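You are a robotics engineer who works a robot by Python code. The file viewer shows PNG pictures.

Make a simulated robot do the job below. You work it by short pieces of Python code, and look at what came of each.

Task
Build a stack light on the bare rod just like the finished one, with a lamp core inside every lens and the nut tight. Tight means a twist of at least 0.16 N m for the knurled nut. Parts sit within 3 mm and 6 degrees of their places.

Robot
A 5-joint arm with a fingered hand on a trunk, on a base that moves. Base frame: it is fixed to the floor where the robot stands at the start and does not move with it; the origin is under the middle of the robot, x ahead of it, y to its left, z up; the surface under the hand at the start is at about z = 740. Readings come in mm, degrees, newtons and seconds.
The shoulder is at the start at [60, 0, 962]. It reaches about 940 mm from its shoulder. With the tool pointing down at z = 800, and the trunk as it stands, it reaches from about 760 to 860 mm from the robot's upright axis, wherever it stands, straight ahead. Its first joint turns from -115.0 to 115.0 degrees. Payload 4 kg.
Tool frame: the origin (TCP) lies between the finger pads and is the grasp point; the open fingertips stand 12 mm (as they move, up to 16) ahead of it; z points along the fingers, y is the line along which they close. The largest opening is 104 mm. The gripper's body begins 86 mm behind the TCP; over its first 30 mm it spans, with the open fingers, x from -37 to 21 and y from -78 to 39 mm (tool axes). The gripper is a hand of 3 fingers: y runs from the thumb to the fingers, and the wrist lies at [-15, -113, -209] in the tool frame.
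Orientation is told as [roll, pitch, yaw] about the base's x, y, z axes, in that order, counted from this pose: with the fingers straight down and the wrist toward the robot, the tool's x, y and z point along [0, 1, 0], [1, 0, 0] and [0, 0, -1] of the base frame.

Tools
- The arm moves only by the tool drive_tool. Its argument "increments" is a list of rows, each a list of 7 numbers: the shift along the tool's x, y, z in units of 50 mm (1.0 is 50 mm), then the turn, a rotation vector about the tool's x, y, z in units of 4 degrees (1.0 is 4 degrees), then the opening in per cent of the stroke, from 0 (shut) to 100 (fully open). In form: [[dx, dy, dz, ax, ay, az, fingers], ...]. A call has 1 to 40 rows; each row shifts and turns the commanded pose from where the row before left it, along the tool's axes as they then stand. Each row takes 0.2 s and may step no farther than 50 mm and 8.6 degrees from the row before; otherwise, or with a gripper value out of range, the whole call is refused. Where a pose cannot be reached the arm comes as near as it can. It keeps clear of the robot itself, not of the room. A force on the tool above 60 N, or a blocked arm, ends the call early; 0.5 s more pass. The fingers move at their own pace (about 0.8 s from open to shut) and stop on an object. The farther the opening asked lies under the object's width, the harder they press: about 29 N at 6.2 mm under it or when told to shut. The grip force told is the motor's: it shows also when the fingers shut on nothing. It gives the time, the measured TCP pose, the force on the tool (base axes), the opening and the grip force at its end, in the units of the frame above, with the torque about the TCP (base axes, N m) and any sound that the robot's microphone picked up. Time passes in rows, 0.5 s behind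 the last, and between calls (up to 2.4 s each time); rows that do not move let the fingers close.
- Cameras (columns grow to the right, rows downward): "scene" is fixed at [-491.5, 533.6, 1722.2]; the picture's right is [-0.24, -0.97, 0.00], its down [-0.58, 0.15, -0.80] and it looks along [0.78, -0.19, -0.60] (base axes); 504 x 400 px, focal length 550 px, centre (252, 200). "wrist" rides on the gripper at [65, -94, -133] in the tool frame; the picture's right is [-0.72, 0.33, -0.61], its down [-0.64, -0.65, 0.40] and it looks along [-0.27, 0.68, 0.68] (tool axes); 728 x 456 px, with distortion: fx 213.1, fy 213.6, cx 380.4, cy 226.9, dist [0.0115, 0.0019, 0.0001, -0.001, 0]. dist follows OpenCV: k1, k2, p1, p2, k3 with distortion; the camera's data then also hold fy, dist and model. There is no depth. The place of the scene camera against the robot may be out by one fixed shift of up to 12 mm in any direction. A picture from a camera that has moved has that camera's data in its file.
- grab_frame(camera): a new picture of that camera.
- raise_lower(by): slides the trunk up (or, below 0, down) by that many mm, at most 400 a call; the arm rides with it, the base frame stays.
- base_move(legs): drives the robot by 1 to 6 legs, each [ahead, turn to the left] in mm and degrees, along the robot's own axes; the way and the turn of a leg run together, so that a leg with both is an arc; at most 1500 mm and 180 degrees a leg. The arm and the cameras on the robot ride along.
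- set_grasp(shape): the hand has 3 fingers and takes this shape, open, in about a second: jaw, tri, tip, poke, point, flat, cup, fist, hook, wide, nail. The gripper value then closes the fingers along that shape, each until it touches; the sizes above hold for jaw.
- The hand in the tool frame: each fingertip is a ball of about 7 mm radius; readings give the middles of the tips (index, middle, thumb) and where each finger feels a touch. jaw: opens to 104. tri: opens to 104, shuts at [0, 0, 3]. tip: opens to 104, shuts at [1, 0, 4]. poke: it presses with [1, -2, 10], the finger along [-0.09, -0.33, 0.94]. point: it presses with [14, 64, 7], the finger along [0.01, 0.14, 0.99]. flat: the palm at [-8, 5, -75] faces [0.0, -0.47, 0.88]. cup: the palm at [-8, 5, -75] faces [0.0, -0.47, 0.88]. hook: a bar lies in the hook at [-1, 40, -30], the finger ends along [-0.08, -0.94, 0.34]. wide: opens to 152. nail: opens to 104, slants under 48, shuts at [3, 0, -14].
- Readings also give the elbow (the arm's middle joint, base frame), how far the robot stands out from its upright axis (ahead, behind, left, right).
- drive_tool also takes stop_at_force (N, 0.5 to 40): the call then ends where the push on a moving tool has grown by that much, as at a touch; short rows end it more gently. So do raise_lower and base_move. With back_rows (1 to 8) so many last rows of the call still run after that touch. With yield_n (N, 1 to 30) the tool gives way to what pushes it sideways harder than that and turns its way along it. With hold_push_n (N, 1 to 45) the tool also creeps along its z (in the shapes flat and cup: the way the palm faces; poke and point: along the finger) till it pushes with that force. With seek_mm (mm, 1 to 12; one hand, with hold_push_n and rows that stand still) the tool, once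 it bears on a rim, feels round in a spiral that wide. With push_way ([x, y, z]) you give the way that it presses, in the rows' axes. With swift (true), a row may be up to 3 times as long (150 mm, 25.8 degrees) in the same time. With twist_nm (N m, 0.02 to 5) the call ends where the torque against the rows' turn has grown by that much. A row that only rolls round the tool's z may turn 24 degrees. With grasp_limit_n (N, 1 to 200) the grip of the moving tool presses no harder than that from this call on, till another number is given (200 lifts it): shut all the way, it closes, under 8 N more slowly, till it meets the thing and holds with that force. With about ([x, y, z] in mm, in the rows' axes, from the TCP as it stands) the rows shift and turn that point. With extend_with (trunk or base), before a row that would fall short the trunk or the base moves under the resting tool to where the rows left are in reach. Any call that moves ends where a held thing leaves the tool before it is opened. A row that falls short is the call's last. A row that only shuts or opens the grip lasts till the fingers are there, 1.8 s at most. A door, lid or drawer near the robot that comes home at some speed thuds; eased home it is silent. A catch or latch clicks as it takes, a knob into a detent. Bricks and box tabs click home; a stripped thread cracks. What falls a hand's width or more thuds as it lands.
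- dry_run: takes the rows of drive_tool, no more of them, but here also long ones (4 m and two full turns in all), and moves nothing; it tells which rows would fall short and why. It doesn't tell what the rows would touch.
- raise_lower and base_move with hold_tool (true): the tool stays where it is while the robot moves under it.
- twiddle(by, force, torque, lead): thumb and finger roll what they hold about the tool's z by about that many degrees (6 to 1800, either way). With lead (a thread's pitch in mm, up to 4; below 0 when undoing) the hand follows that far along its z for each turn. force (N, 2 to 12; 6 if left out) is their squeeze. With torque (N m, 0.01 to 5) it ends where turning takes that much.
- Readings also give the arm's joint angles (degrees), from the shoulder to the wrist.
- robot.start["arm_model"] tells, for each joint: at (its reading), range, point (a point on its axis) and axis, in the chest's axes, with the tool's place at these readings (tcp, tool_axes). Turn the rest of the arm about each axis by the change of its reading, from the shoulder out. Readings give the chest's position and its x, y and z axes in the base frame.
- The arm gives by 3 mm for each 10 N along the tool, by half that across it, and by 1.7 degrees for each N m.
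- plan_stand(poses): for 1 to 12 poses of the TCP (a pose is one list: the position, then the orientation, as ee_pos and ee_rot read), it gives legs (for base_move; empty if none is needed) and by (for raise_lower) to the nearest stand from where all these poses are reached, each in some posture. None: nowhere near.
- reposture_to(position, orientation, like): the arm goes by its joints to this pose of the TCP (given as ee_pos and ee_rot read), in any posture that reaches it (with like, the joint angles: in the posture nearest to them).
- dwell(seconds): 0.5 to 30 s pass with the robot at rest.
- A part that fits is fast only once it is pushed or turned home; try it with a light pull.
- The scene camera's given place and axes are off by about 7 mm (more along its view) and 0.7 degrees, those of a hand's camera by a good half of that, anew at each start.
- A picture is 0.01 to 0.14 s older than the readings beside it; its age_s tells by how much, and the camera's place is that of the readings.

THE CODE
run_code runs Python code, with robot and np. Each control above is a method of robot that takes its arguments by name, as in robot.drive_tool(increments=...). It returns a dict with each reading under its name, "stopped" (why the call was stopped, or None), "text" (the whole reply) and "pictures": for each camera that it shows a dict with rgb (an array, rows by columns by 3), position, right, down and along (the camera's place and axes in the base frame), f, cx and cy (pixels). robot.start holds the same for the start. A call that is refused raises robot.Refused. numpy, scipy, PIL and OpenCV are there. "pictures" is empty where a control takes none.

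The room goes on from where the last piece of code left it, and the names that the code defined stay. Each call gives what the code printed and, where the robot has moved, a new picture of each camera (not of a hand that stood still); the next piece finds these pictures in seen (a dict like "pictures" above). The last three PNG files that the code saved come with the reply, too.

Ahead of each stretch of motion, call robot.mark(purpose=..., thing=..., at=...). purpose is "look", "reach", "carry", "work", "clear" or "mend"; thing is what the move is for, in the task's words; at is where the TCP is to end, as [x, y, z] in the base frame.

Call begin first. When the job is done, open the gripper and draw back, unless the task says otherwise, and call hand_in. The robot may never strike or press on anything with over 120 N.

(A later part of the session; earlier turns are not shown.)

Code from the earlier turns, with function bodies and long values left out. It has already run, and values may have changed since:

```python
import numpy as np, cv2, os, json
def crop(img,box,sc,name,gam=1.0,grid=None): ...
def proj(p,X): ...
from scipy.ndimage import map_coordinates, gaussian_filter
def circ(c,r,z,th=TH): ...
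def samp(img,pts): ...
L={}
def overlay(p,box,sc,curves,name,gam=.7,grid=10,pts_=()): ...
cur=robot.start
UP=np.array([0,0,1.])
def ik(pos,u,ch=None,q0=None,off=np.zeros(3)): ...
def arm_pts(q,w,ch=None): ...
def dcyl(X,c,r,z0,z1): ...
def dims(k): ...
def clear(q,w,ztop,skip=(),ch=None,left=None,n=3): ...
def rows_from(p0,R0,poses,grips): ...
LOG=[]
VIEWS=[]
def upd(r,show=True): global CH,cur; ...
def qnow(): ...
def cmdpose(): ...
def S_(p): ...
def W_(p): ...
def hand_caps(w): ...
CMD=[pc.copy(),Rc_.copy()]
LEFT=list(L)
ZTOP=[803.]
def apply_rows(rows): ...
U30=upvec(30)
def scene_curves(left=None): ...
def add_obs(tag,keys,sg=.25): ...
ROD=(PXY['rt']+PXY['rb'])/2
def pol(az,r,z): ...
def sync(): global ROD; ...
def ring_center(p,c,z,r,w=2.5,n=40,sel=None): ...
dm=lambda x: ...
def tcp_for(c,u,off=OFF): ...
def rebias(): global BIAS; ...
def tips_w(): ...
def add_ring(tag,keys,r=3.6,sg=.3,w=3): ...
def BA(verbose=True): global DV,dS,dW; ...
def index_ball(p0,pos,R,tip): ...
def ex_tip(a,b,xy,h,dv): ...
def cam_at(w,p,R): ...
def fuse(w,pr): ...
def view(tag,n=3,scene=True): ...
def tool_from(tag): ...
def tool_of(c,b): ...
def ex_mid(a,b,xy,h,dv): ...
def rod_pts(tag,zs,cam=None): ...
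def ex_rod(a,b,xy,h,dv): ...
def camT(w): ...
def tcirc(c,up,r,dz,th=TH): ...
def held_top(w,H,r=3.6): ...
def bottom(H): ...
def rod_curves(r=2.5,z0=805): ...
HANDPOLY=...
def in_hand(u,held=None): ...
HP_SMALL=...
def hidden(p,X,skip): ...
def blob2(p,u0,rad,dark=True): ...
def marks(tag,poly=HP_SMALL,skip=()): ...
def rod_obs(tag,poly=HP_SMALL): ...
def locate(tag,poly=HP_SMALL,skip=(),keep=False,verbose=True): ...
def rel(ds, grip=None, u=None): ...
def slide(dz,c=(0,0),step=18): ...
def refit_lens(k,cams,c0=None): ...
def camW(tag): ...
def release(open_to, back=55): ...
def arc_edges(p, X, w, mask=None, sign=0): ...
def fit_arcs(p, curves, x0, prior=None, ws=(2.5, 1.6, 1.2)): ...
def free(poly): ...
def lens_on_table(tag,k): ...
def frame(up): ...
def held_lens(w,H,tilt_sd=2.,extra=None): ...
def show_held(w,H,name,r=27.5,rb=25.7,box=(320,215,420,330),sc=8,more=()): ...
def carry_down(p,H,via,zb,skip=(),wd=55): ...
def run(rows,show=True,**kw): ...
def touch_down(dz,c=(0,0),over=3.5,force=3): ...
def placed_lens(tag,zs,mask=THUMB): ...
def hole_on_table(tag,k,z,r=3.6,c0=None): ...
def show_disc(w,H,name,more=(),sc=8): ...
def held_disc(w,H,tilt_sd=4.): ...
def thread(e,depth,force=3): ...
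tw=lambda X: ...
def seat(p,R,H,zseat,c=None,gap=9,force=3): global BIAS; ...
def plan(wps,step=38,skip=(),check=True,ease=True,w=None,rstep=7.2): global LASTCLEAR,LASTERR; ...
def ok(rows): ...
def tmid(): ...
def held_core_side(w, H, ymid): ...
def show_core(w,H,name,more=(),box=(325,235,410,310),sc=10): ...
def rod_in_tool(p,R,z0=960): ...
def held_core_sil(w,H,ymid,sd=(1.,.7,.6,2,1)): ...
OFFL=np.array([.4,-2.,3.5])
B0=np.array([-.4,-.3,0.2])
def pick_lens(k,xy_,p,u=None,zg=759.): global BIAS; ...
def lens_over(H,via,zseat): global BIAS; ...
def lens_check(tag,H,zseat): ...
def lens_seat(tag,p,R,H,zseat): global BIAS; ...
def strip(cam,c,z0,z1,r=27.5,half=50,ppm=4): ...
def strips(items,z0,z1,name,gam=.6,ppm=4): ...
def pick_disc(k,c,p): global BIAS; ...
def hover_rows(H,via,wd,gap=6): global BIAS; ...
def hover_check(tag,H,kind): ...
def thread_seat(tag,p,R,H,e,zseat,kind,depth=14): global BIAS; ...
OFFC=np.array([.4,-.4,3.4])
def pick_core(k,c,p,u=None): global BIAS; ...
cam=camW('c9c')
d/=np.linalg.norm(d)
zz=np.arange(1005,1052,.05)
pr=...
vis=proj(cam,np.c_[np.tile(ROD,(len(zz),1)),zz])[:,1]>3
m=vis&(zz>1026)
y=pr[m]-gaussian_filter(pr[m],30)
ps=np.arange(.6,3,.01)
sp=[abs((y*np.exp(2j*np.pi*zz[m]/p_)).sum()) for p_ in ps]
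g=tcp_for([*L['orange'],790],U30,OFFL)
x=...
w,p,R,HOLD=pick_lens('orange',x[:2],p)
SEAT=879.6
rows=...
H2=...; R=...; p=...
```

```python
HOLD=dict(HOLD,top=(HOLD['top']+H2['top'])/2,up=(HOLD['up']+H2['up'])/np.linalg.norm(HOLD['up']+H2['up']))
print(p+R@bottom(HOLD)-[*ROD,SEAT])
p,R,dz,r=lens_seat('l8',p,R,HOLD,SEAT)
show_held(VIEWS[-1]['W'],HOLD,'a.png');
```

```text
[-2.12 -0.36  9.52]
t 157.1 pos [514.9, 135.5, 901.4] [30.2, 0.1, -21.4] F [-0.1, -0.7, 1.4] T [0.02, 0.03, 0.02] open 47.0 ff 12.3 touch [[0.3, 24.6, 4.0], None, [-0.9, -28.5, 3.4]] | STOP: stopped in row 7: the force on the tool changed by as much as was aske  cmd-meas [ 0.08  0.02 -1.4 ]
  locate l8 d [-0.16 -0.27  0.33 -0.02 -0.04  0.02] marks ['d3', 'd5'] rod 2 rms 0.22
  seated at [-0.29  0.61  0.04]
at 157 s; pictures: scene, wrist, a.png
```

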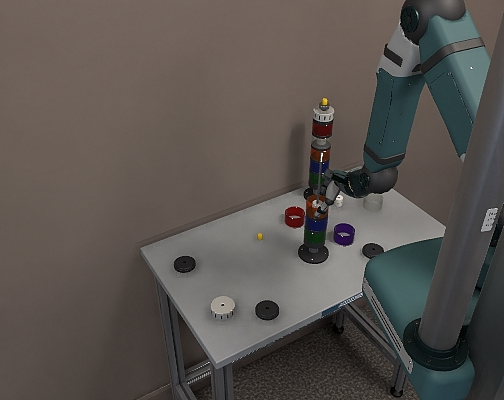

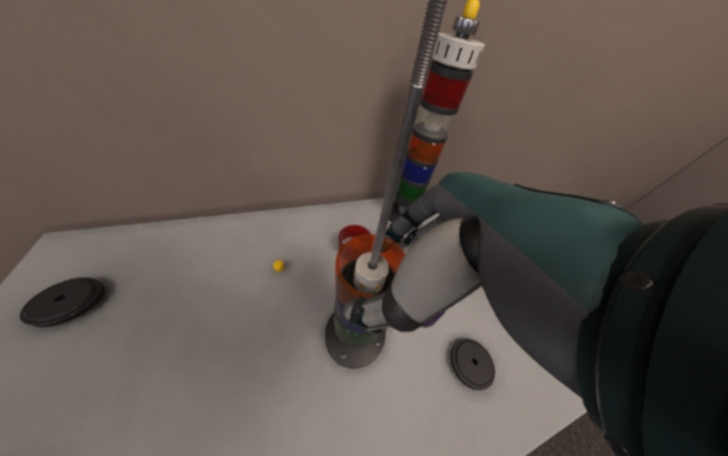

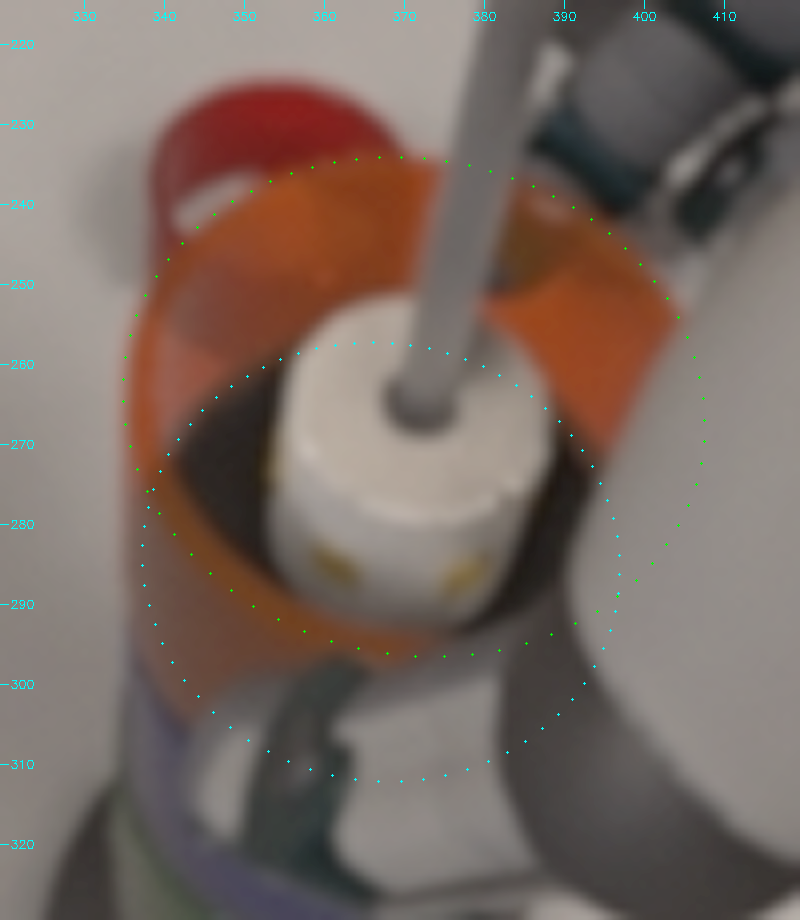

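```python
ZTOP[0]=912
robot.mark(purpose='clear',thing='orange lens',at=[*map(float,p-R[:,2]*36)])
run(release(66),show=False)
w,s_=view('l9',scene=False); locate('l9',HANDPOLY); placed_lens('l9',SEAT+31.4)
BIAS=B0.copy(); g=tcp_for([*L['d4'],772],U30,OFFL)
robot.mark(purpose='reach',thing='black disc',at=[*map(float,tcp_for([*L['d4'],749.5],U30,OFFL))])
rows=plan([(p-R[:,2]*34+[0,0,-2],U30,66),(pol(10.5,438,926),U30,55),(pol(13,405,885),U30,45),(pol(24,388,850),U30,48),(g+[14,-22,34],U30,66),(g,U30,66)])
if ok(rows) and LASTCLEAR[0][0]>1:
    run(rows); w,s_=view('p9'); p,R=locate('p9',HANDPOLY,skip=('d4',)); print(p,CMD[0]-p)
    c=hole_on_table('p9','d4',754.6)
    overlay(camW('p9'),np.array((290,190,450,350)),5,scene_curves(),'a.png',.6,10)
    overlay(S_(s_),np.array((280,170,360,275)),9,[(circ(ROD,27.5,z),(255,255,0)) for z in (911.2,)],'b.png',.7,10)
```

```text
t 158.3 pos [515.0, 135.4, 900.9] [30.2, 0.0, -21.4] F [0.1, -0.1, 0.8] T [-0.02, -0.01, 0.0] open 71.9 ff 0.1 touch None   ['mean force: [-0.22, -0.2, 0.59]'] cmd-meas [-0.02  0.12 -0.9 ]
  locate l9 d [ 0.12 -0.04  0.29 -0.01 -0.02 -0.01] marks ['d3', 'd5'] rod 2 rms 0.99
  placed lens top [513.99 138.79 910.93  -0.85   1.11] e 0.23 [31]
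rows 13 ikerr 0.00 clear [(4, 'stack', 'th', 0.0), (14, 'd4', 'th', 1.0), (20, 'rod', 'f2', 0.0), (60, 'buz', 'f1', 1.0)]
t 161.4 pos [350.7, 301.6, 772.7] [29.8, 0.0, 7.8] F [-0.6, -0.5, 0.1] T [0.01, 0.0, 0.03] open 71.7 ff 0.0 touch None    cmd-meas [-0.43  2.49  2.33]
  locate p9 d [ 0.24 -0.05 -0.05 -0.02 -0.02 -0.  ] marks ['d5', 'buz'] rod 0 rms 0.38
[350.91 301.33 773.77] [-0.64  2.76  1.26]
  hole d4 [348.8  306.08   3.3 ] moved [ 0.39 -0.12] e 0.07
at 161 s; pictures: scene, wrist, a.png, b.png
```

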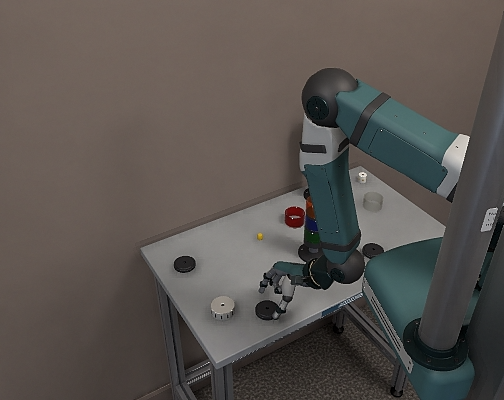

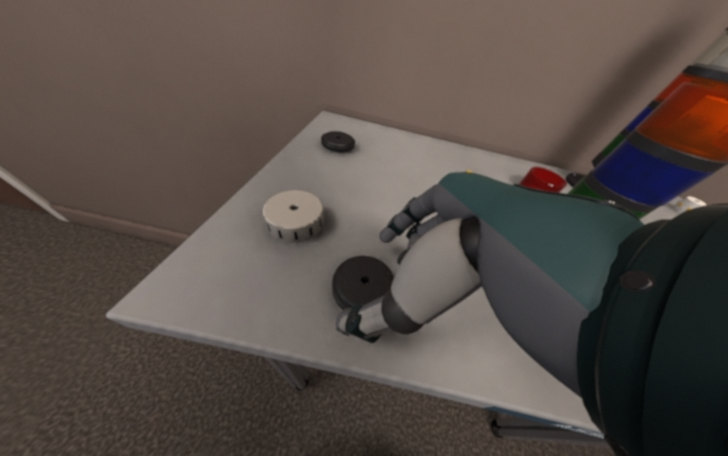

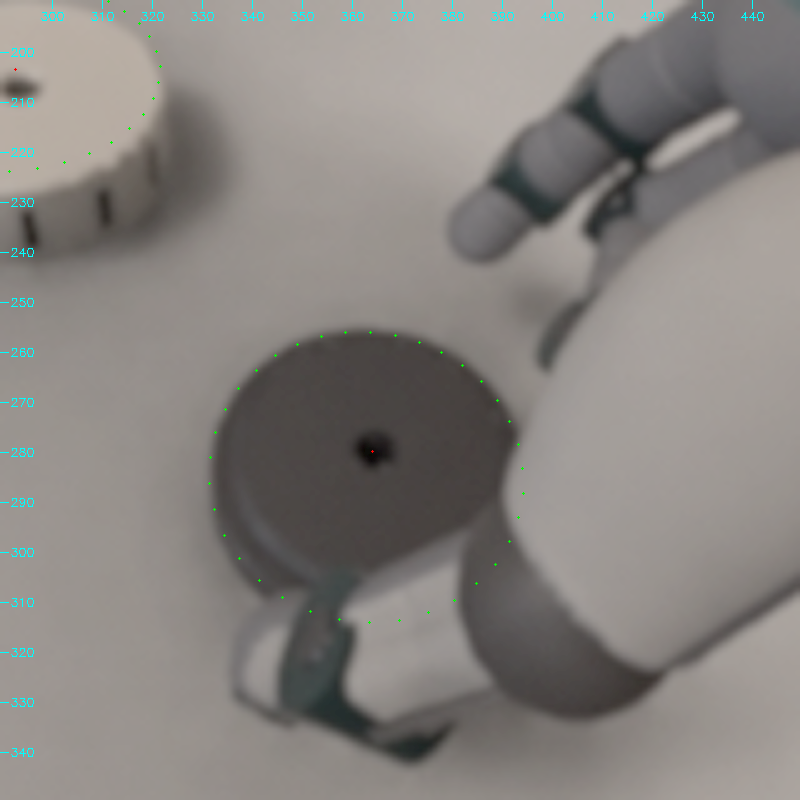

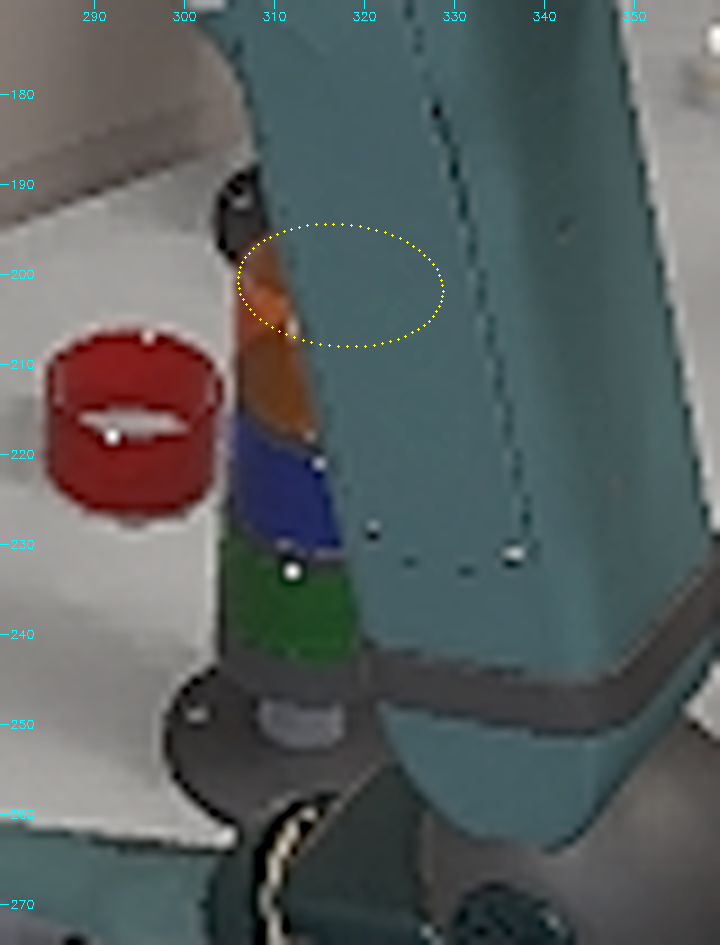

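```python
w,p,R,HOLD=pick_disc('d4',c,p)
robot.mark(purpose='carry',thing='black disc',at=[*map(float,tcp_for([*ROD,907.8],HOLD['up'],bottom(HOLD)))])
rows=hover_rows(HOLD,lambda g:[(p+[1,0,25],HOLD['up'],None),(pol(42,436,880),None,None),(pol(34,455,1010),None,None),(g+[-16,52,24],None,None),(g+[0,5,18],None,None)],55)
if cur['finger_force']>8 and cur['opening']>40 and ok(rows) and LASTCLEAR[0][0]>5:
    run(rows); p,R,HOLD,e=hover_check('d9a',HOLD,'disc')
```

```text
t 163.7 pos [351.0, 304.7, 752.5] [29.8, 0.2, 7.9] F [-0.7, -0.2, 0.7] T [0.01, 0.04, -0.02] open 71.8 ff 0.1 touch [None, None, [-5.2, -47.2, 11.5]] | STOP: stopped in row 9: the force on the tool changed by as much as was aske  cmd-meas [-0.37  0.51 -0.64]
t 164.6 pos [350.9, 304.8, 752.7] [29.8, 0.2, 7.9] F [-1.1, 0.1, 2.2] T [-0.01, 0.04, 0.03] open 57.5 ff 0.0 touch [None, None, [-5.6, -39.2, 10.8]]   ['mean force: [-0.05, 0.04, 0.81]'] cmd-meas [-0.27  0.41 -0.84]
  locate g_d4 d [ 0.71 -0.08  0.17 -0.02 -0.02  0.  ] marks ['d5', 'buz'] rod 0 rms 0.55
  hole d4 [349.18 305.79   3.42] moved [ 0.78 -0.41] e 0.07
  in hand [ 2.82 -1.74 -0.57] [351.2  303.88 752.7 ]
rows 15 ikerr 0.00 clear [(31, 'rod', 'th', 1.0), (59, 'buz', 'f1', 0.0), (106, 'stack', 'palm', 0.3), (139, 'flange', 'palm', 0.0)]
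at 165 s; pictures: scene, wrist
```

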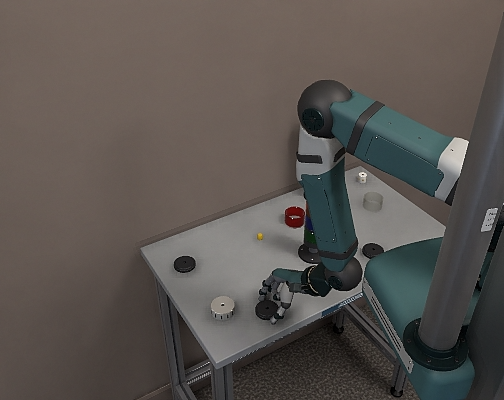

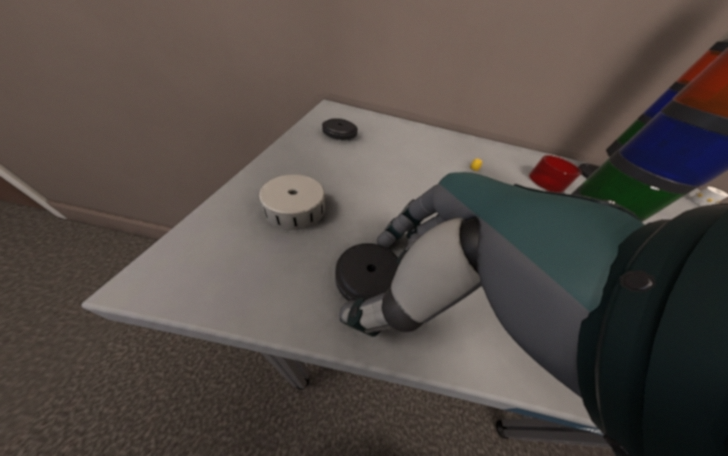

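```python
print(LOG[-1]['text'])
r=run([[0,0,0,0,0,0,0]],grasp_limit_n=14); print(r['text'])
w,s_=view('g_d4b',scene=False); crop(w['rgb'],(310,200,430,340),7,'a.png',.6,10);
```

```text
t: 164.6
ee_pos: [350.9, 304.8, 752.7]
ee_rot: [29.8, 0.2, 7.9]
force: [-1.1, 0.1, 2.2]
mean force: [-0.05, 0.04, 0.81]
torque: [-0.01, 0.04, 0.03]
opening: 57.5
finger_force: 0.0
shape: tip
fingertips: [[-0.7, 33.5, 4.2], [-8.7, -3.6, -47.0], [0.6, -36.5, 3.6]]
touch: [-, -, [-5.6, -39.2, 10.8]]
joint angles: [-41.5, 69.2, 0.0, 128.2, 0.0, -63.5, 43.9]
elbow: [309.8, 219.6, 1277.7]
joints allow a turn about the tool's z of: [0.0, 0.0]
trunk travel left (down, up): [-704.0, 286.0]
robot x, y, heading: [-0.7, -1.9, -0.1]
stands out: [406.0, 286.0, 326.0, 326.0]
chest position: [-0.6, 1.6, 1190.4]
chest axes: [[1.0, 0.0, 0.0001], [0.0, 1.0, -0.0001], [-0.0001, 0.0001, 1.0]]
t 165.3 pos [350.8, 304.6, 752.6] [29.8, 0.2, 7.9] F [-0.9, -0.4, 0.1] T [-0.02, 0.05, 0.01] open 49.6 ff 14.1 touch [[1.1, 25.4, 3.9], None, [-0.9, -31.5, 4.3]]   ['mean force: [-0.16, -0.07, 0.93]'] cmd-meas [-0.17  0.61 -0.74]
t: 165.3
ee_pos: [350.8, 304.6, 752.6]
ee_rot: [29.8, 0.2, 7.9]
force: [-0.9, -0.4, 0.1]
mean force: [-0.16, -0.07, 0.93]
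torque: [-0.02, 0.05, 0.01]
opening: 49.6
finger_force: 14.1
shape: tip
fingertips: [[-0.1, 30.2, 4.0], [-8.6, -3.5, -49.9], [0.3, -34.7, 2.4]]
touch: [[1.1, 25.4, 3.9], -, [-0.9, -31.5, 4.3]]
joint angles: [-41.5, 69.2, 0.0, 128.2, 0.0, -63.5, 43.8]
elbow: [309.8, 219.6, 1277.7]
joints allow a turn about the tool's z of: [0.0, 0.0]
trunk travel left (down, up): [-704.0, 286.0]
robot x, y, heading: [-0.7, -1.9, -0.1]
stands out: [404.0, 286.0, 326.0, 326.0]
chest position: [-0.6, 1.5, 1190.4]
chest axes: [[1.0, 0.0, 0.0001], [0.0, 1.0, -0.0001], [-0.0001, 0.0001, 1.0]]
at 165 s; pictures: scene, wrist, a.png
```

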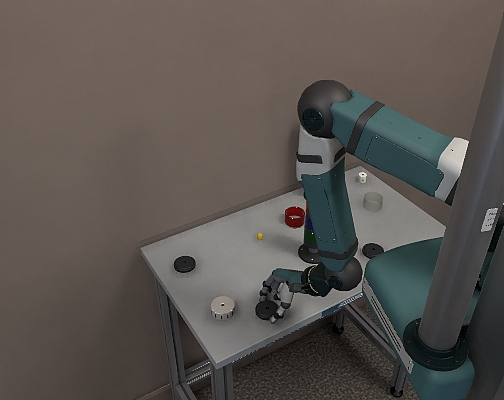

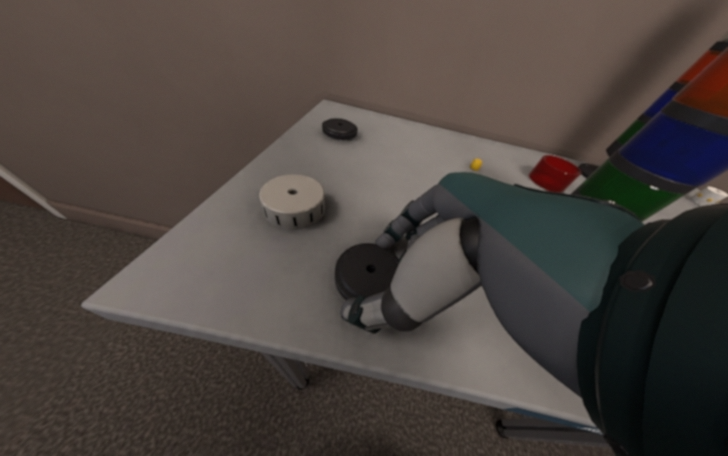

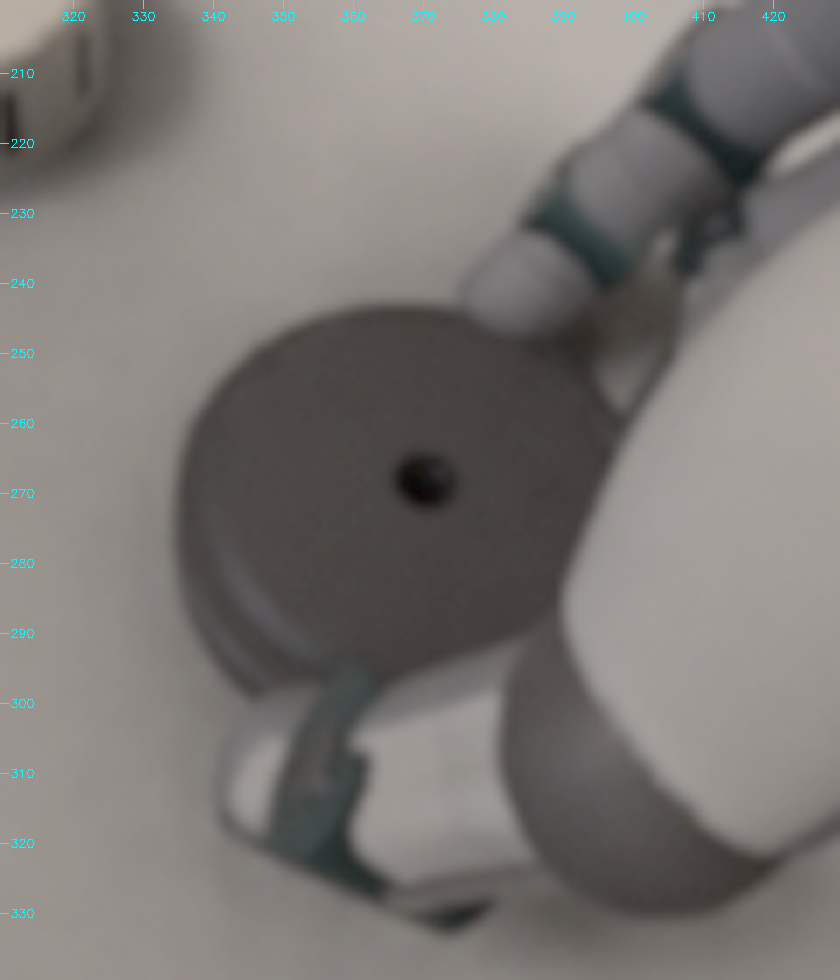

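```python
def pick_disc(k,c,p):
    global BIAS
    BIAS=CMD[0]-p
    g=tcp_for([*c,749.4],U30,OFFL); d=g-p+.5*(B0-BIAS)*[1,1,0]
    touch_down(-d[2],d[:2],over=4,force=2)
    run([[0,0,0,0,0,0,0]]*2,grasp_limit_n=14)
    tag='g_'+k; w,s_=view(tag,scene=False); p,R=locate(tag,HANDPOLY,skip=(k,))
    c2=hole_on_table(tag,k,754.6,c0=c-R[:2,1]*1.); LEFT.remove(k)
    H=dict(top=R.T@(np.array([*c2,754.6])-p),up=R.T@UP,h=14.6); print('  in hand',H['top'],p)
    return w,p,R,H
p,R=locate('g_d4b',HANDPOLY); HOLD['top']=held_top(w,HOLD)[0]; print(HOLD)
rows=hover_rows(HOLD,lambda g:[(p+[1,0,25],HOLD['up'],None),(pol(42,436,880),None,None),(pol(34,455,1010),None,None),(g+[-16,52,24],None,None),(g+[0,5,18],None,None)],55)
if cur['finger_force']>8 and cur['opening']>40 and ok(rows) and LASTCLEAR[0][0]>5:
    run(rows); p,R,HOLD,e=hover_check('d9a',HOLD,'disc')
```

```text
locate g_d4b d [ 0.76 -0.08  0.15 -0.02 -0.02  0.  ] marks ['d5', 'buz'] rod 0 rms 0.67
{'top': array([ 2.86, -2.23, -0.55]), 'up': array([ 0.5 , -0.  , -0.87]), 'h': 14.6}
rows 15 ikerr 0.00 clear [(30, 'rod', 'th', 1.0), (59, 'buz', 'f1', 0.0), (106, 'stack', 'palm', 0.3), (139, 'flange', 'palm', 0.0)]
t 169.4 pos [515.5, 133.6, 1067.7] [29.8, -0.1, -21.3] F [-0.3, 1.4, 0.0] T [0.03, 0.02, -0.03] open 47.8 ff 14.3 touch [[1.4, 27.1, 4.4], None, [0.3, -28.5, 2.7]]    cmd-meas [-0.26  1.02  0.8 ]
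  locate d9a d [ 0.01  0.35  0.21  0.02 -0.02  0.01] marks ['d3', 'd5', 's1'] rod 0 rms 0.42
  hole shift in hand [0.02 1.04 0.01] r 3.58 touch mid [ 0.85 -0.7   3.55]
  bottom-tip [ 0.61 -1.55  5.48] cmd-true [-0.    0.76  0.51]
at 169 s; pictures: scene, wrist, a.png, b.png
```

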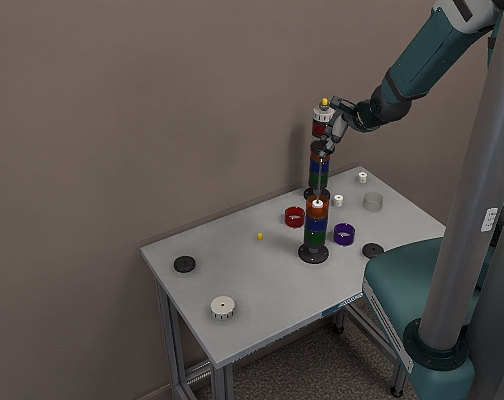

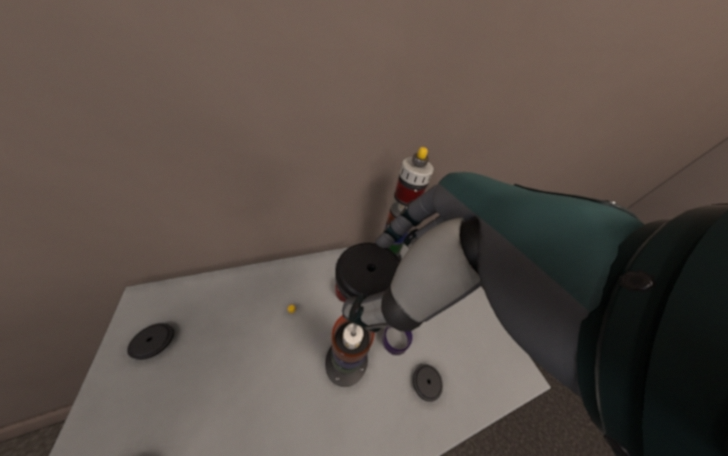

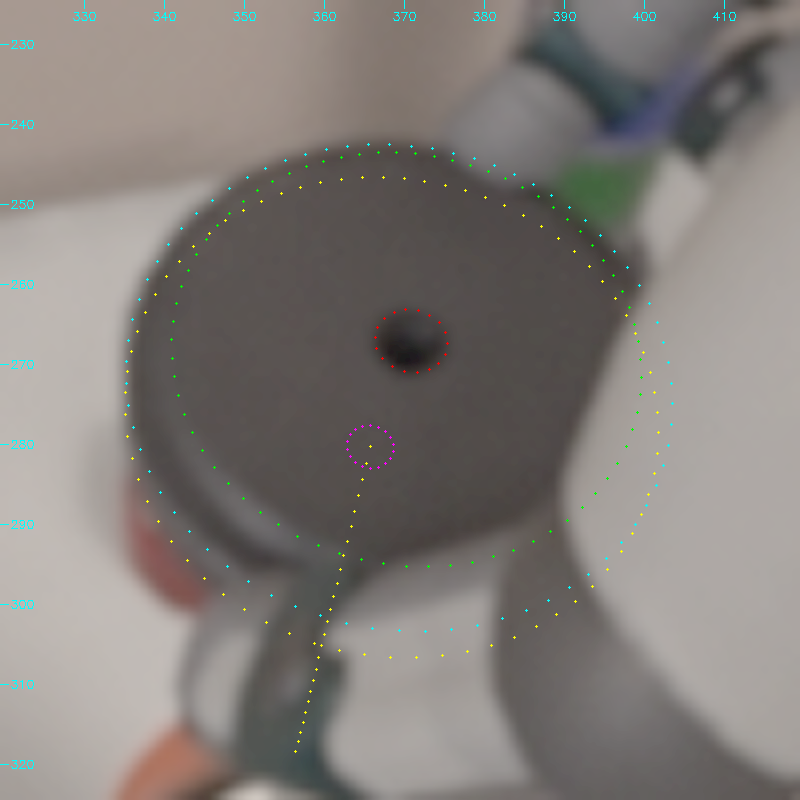

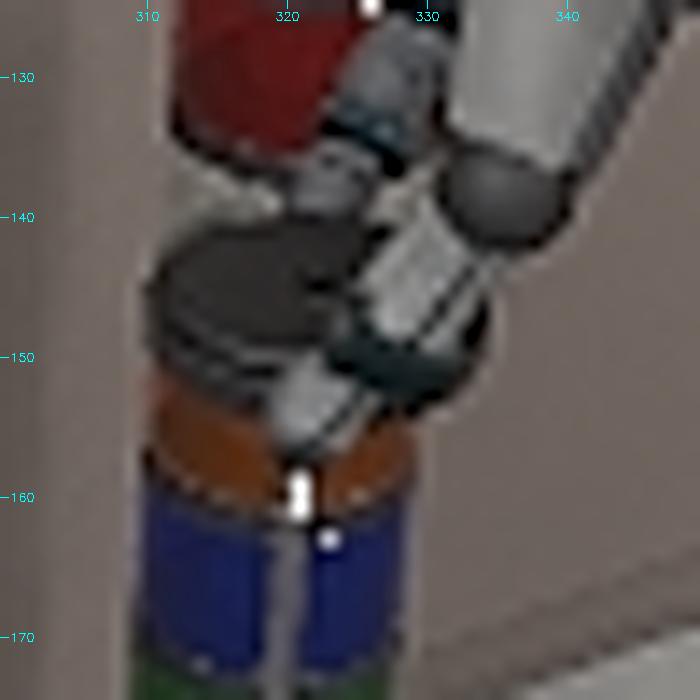

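```python
e[1]-=.3
p,R,dz=thread_seat('d9',p,R,HOLD,e,907.8,'disc')
```

```text
t 171.0 pos [513.9, 136.0, 1046.7] [29.8, 0.1, -21.2] F [1.3, 0.5, 0.9] T [-0.01, -0.02, 0.0] open 47.0 ff 13.7 touch [[0.0, 27.4, 4.5], None, [0.4, -29.7, 2.9]]    cmd-meas [ 0.48 -0.16  0.3 ]
  locate d9b d [-0.16 -0.13  0.46 -0.03 -0.03 -0.05] marks ['d3', 'd5', 's1'] rod 0 rms 0.54
  after threading [ -0.69   0.24 -16.26]
  slid [515.5, 134.5, 930.3] [0.6, 1.7, 0.3]
t 174.8 pos [514.7, 135.0, 919.0] [29.9, 0.2, -21.3] F [0.5, -0.5, 0.7] T [-0.01, -0.03, 0.0] open 47.5 ff 13.8 touch [[0.9, 26.0, 4.1], None, [-0.2, -29.6, 2.1]] | STOP: stopped in row 7: the force on the tool changed by as much as was aske  cmd-meas [0.08 1.02 0.9 ]
  locate d9c d [-0.27 -0.56  0.01 -0.03  0.01  0.03] marks ['d3', 'd5'] rod 2 rms 0.40
  seated at [ 0.56 -0.05 -0.62]
at 175 s; pictures: scene, wrist, a.png, b.png, c.png
```

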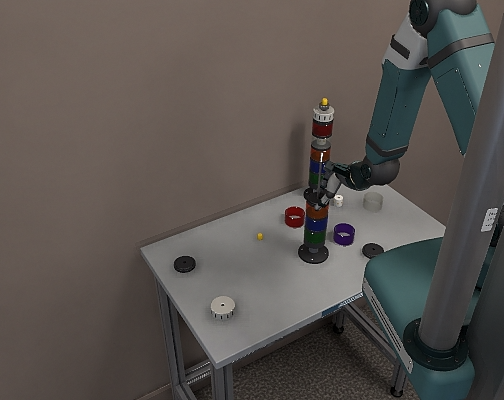

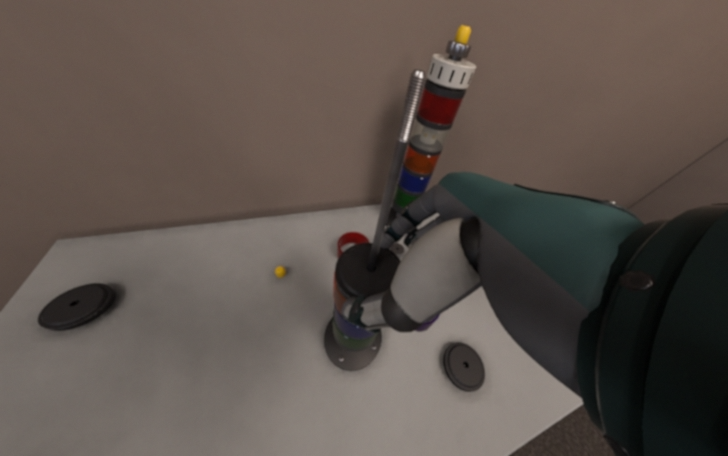

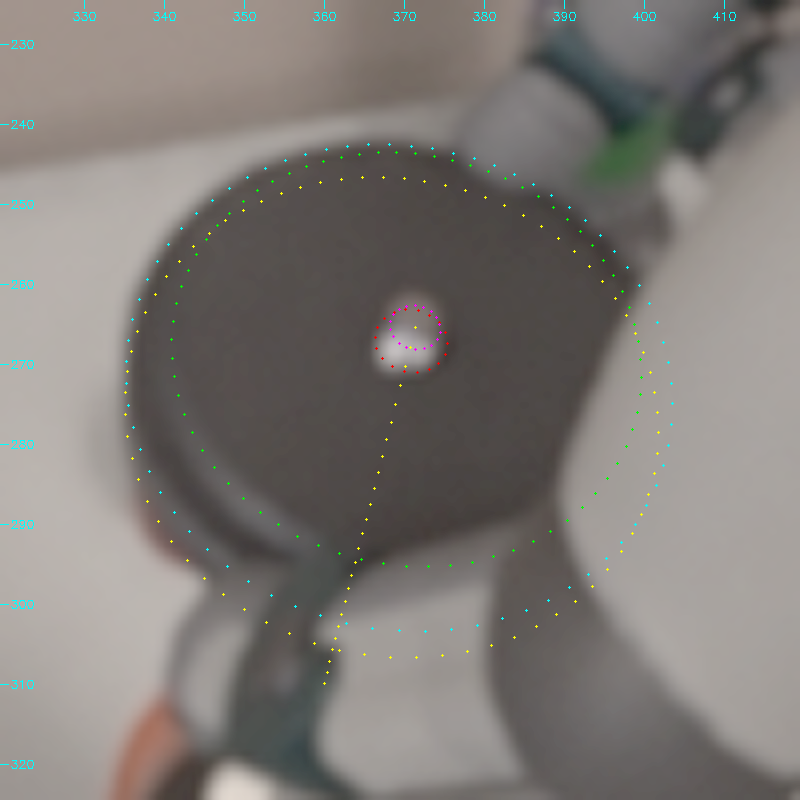

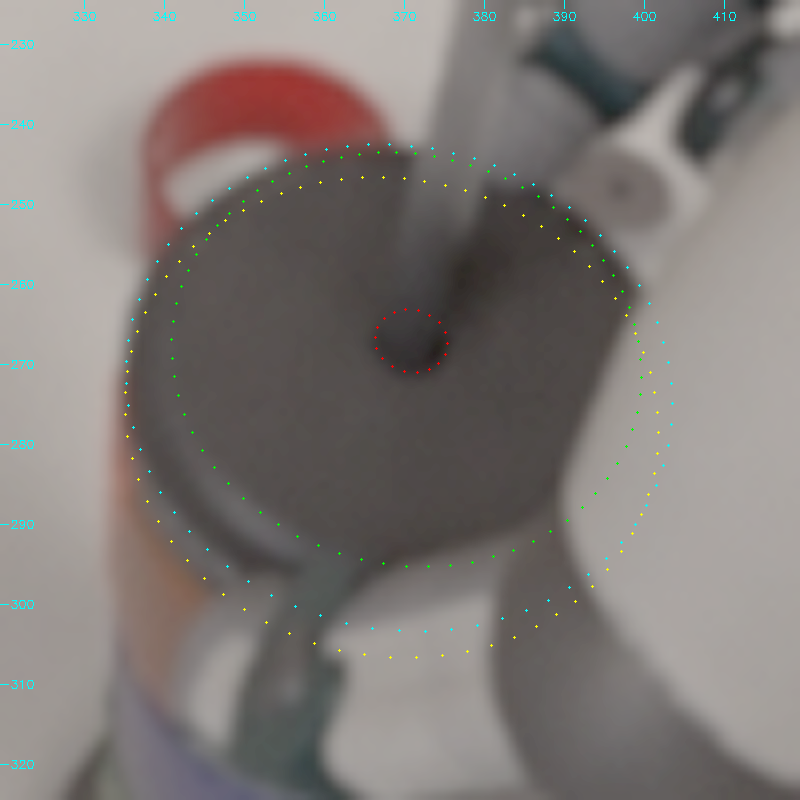

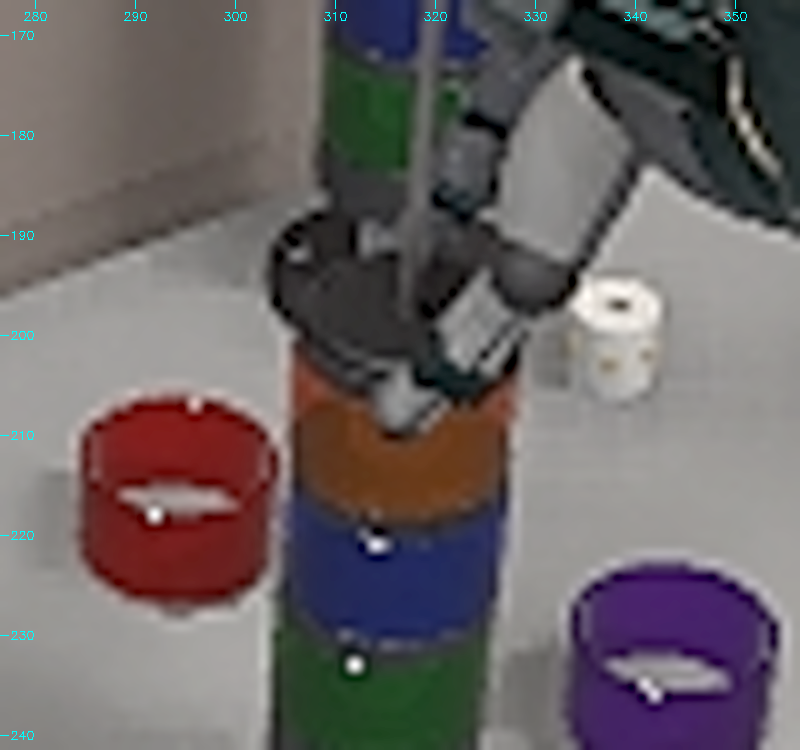

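```python
ZTOP[0]=923
robot.mark(purpose='clear',thing='black disc',at=[*map(float,p-R[:,2]*30)])
run(release(66),show=False)
BIAS=B0.copy(); g=tcp_for([*L['coreD'],780],U30,OFFC)
robot.mark(purpose='reach',thing='lamp core',at=[*map(float,tcp_for([*L['coreD'],755],U30,OFFC))])
rows=plan([(p-R[:,2]*30,U30,66),(pol(7,485,938),U30,55),(pol(0,570,870),U30,37),(g+[-12,-3,22],U30,37),(g,U30,37)])
if ok(rows) and LASTCLEAR[0][0]>1:
    run(rows); w,s_=view('p10'); p,R=locate('p10',HP_SMALL,skip=('coreD',)); print(p,CMD[0]-p)
    c=hole_on_table('p10','coreD',764.8)
    overlay(camW('p10'),np.array((170,150,450,400)),4,scene_curves(),'a.png',.7,20)
```

```text
t 176.2 pos [514.7, 135.0, 918.8] [29.9, 0.2, -21.3] F [0.0, -0.2, -1.1] T [0.01, 0.02, -0.03] open 70.5 ff 0.0 touch None   ['mean force: [0.19, 0.0, 0.46]'] cmd-meas [0.08 1.02 1.1 ]
rows 12 ikerr 0.00 clear [(4, 'stack', 'th', 0.0), (13, 'coreD', 'f1', 1.0), (19, 'rod', 'f2', 0.0), (35, 'model', 'f1', 1.0)]
t 179.0 pos [696.8, -2.2, 782.9] [30.2, 0.1, -37.1] F [0.0, 0.2, 0.0] T [0.02, 0.0, 0.03] open 37.4 ff 0.0 touch None    cmd-meas [0.88 0.42 0.04]
  locate p10 d [0. 0. 0. 0. 0. 0.] marks [] rod 0 rms 0.00
[697.36  -1.81 783.05] [ 0.31  0.03 -0.11]
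  hole coreD [699.03   0.95   3.48] moved [0.04 0.55] e 0.13
at 179 s; pictures: scene, wrist, a.png
```

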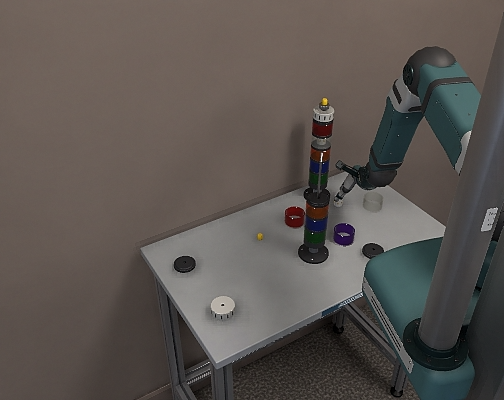

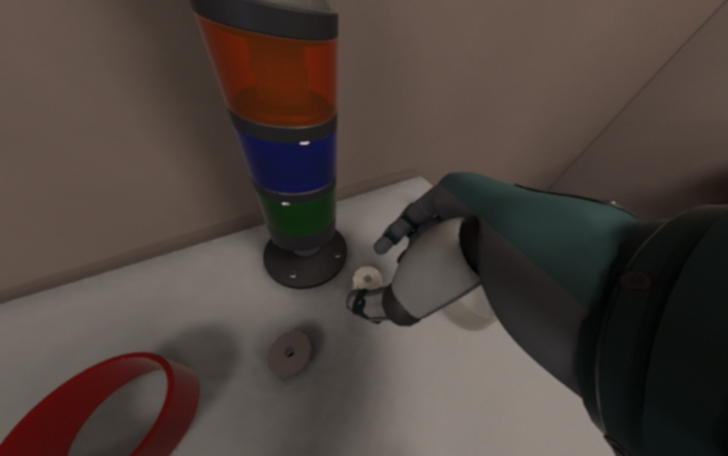

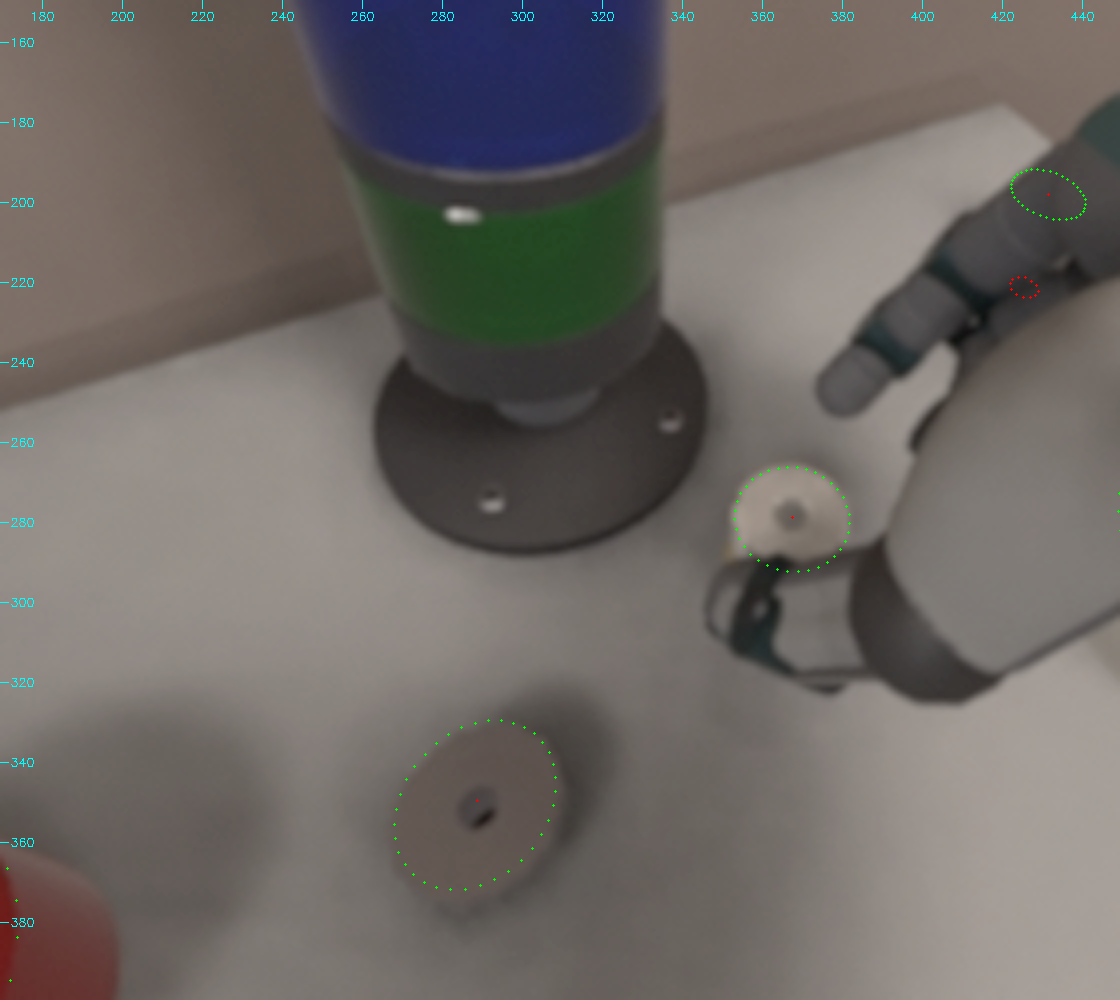

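```python
w,p,R,HOLD=pick_core('coreD',c,p)
robot.mark(purpose='carry',thing='lamp core',at=[*map(float,tcp_for([*ROD,922.6],HOLD['up'],bottom(HOLD)))])
rows=hover_rows(HOLD,lambda g:[(p+[-5,-4,30],HOLD['up'],None),(pol(0,570,960),None,None),(g+[22,-60,26],None,None),(g+[1,-5,18],None,None)],25)
if cur['finger_force']>8 and cur['opening']>15 and ok(rows) and LASTCLEAR[0][0]>5:
    run(rows); p,R,HOLD,e=hover_check('c10a',HOLD,'core')
```

```text
rows 5 ikerr 0.00 clear [(23, 'mfl', 'f1', 1.0), (30, 'clear', 'f2', 1.0), (31, 'nut', 'th', 1.0), (35, 'model', 'f1', 0.0)]
t 181.8 pos [698.3, -0.5, 758.2] [30.3, 0.0, -37.0] F [0.1, 0.4, 0.4] T [-0.02, -0.03, -0.02] open 18.9 ff 11.8 touch [[-0.3, 9.7, 3.7], None, [1.4, -14.6, 3.0]]    cmd-meas [-0.22 -0.56 -0.41]
  locate g_coreD d [0. 0. 0. 0. 0. 0.] marks [] rod 0 rms 0.00
  hole coreD [697.87   1.69   3.61] moved [-1.11  1.29] e 0.08
  in hand [ 4.96 -1.9  -4.41] touch mid [ 0.55 -2.45  3.35] [698.15  -1.09 758.39]
rows 15 ikerr 0.00 clear [(22, 'mfl', 'f1', 0.0), (25, 'rod', 'th', 1.0), (30, 'clear', 'f2', 0.0), (33, 'model', 'f1', 0.0)]
t 185.7 pos [514.8, 132.4, 1074.0] [30.3, -0.3, -21.7] F [0.4, 1.1, -0.3] T [-0.01, 0.03, 0.0] open 18.9 ff 12.0 touch [[0.2, 9.4, 4.2], None, [1.2, -12.5, 2.2]]    cmd-meas [ 0.18  2.48 -0.11]
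  locate c10a d [-0.4  -0.09 -0.01 -0.01  0.06 -0.02] marks ['d3', 'd5', 's1', 's2'] rod 0 rms 0.40
  hole shift in hand [0.13 0.55 0.08] r 3.65 touch mid [ 0.7  -1.55  3.2 ]
  bottom-tip [ 0.27 -1.79  5.69] cmd-true [-0.01  1.33  0.31]
at 186 s; pictures: scene, wrist, a.png, b.png
```

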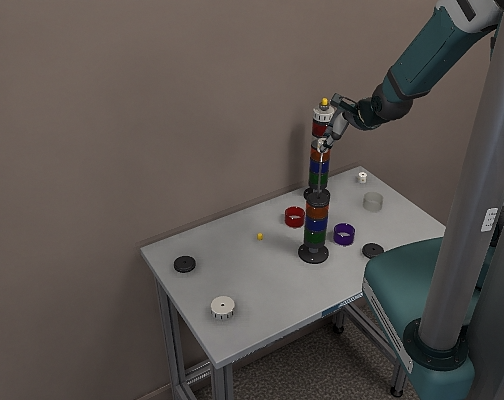

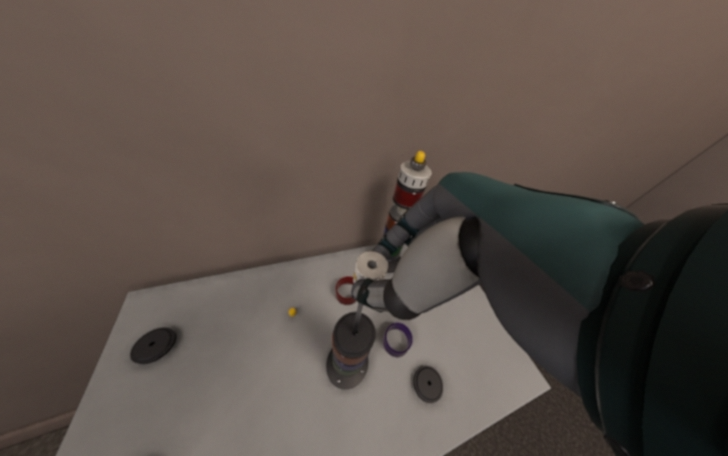

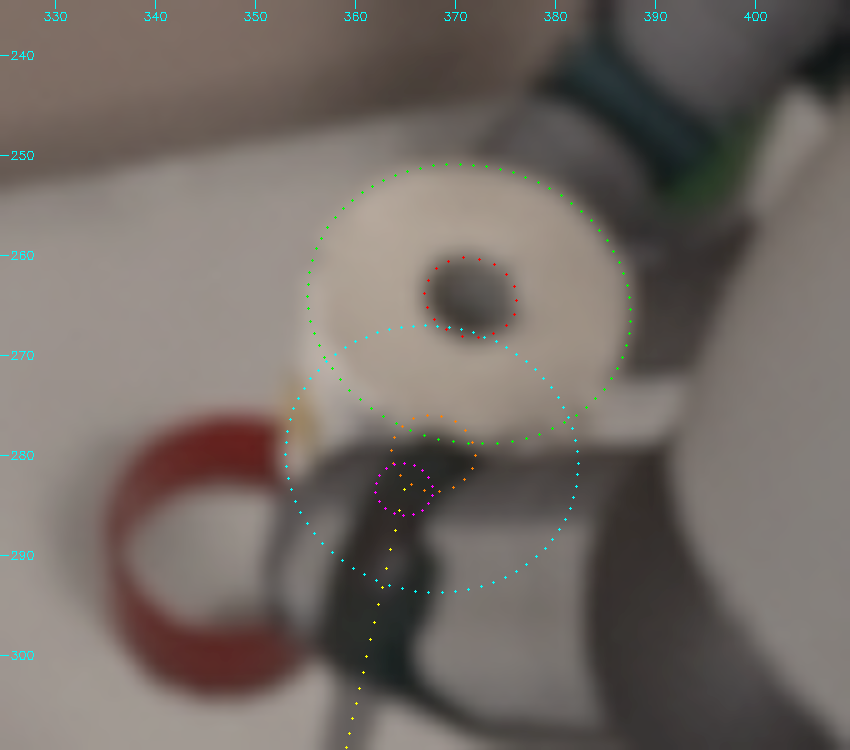

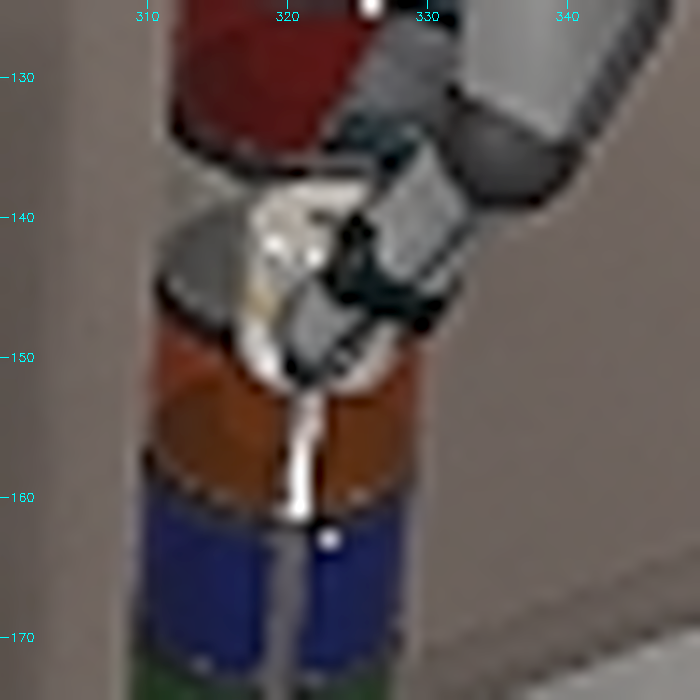

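```python
e[1]-=.5
p,R,dz=thread_seat('c10',p,R,HOLD,e,922.4,'core',16)
```

```text
t 187.5 pos [515.2, 136.8, 1050.2] [30.5, -0.2, -21.6] F [0.2, -0.4, -0.2] T [-0.01, -0.01, 0.03] open 18.9 ff 12.4 touch [[0.2, 10.2, 3.9], None, [0.6, -12.9, 2.9]]    cmd-meas [-0.73 -0.54 -0.31]
  locate c10b d [ 0.13  0.21  0.3   0.   -0.02  0.03] marks ['d3', 'd5', 's1', 's2'] rod 0 rms 0.43
  after threading [  0.11   0.64 -18.14]
  slid [513.7, 135.5, 948.8] [0.6, -0.9, 0.6]
t 191.4 pos [515.4, 135.1, 938.8] [30.5, -0.2, -21.6] F [0.0, 0.2, 1.6] T [-0.01, -0.04, 0.03] open 18.8 ff 11.6 touch [[-0.2, 10.6, 4.7], None, [0.7, -13.3, 3.2]] | STOP: stopped in row 7: the force on the tool changed by as much as was aske  cmd-meas [-0.59 -0.05  0.67]
  locate c10c d [-0.1   0.03 -0.23  0.01  0.01  0.  ] marks ['d3', 'd5', 's1', 's2'] rod 0 rms 0.27
  seated at [ 0.03 -0.64 -1.66]
at 191 s; pictures: scene, wrist, a.png, b.png, c.png
```

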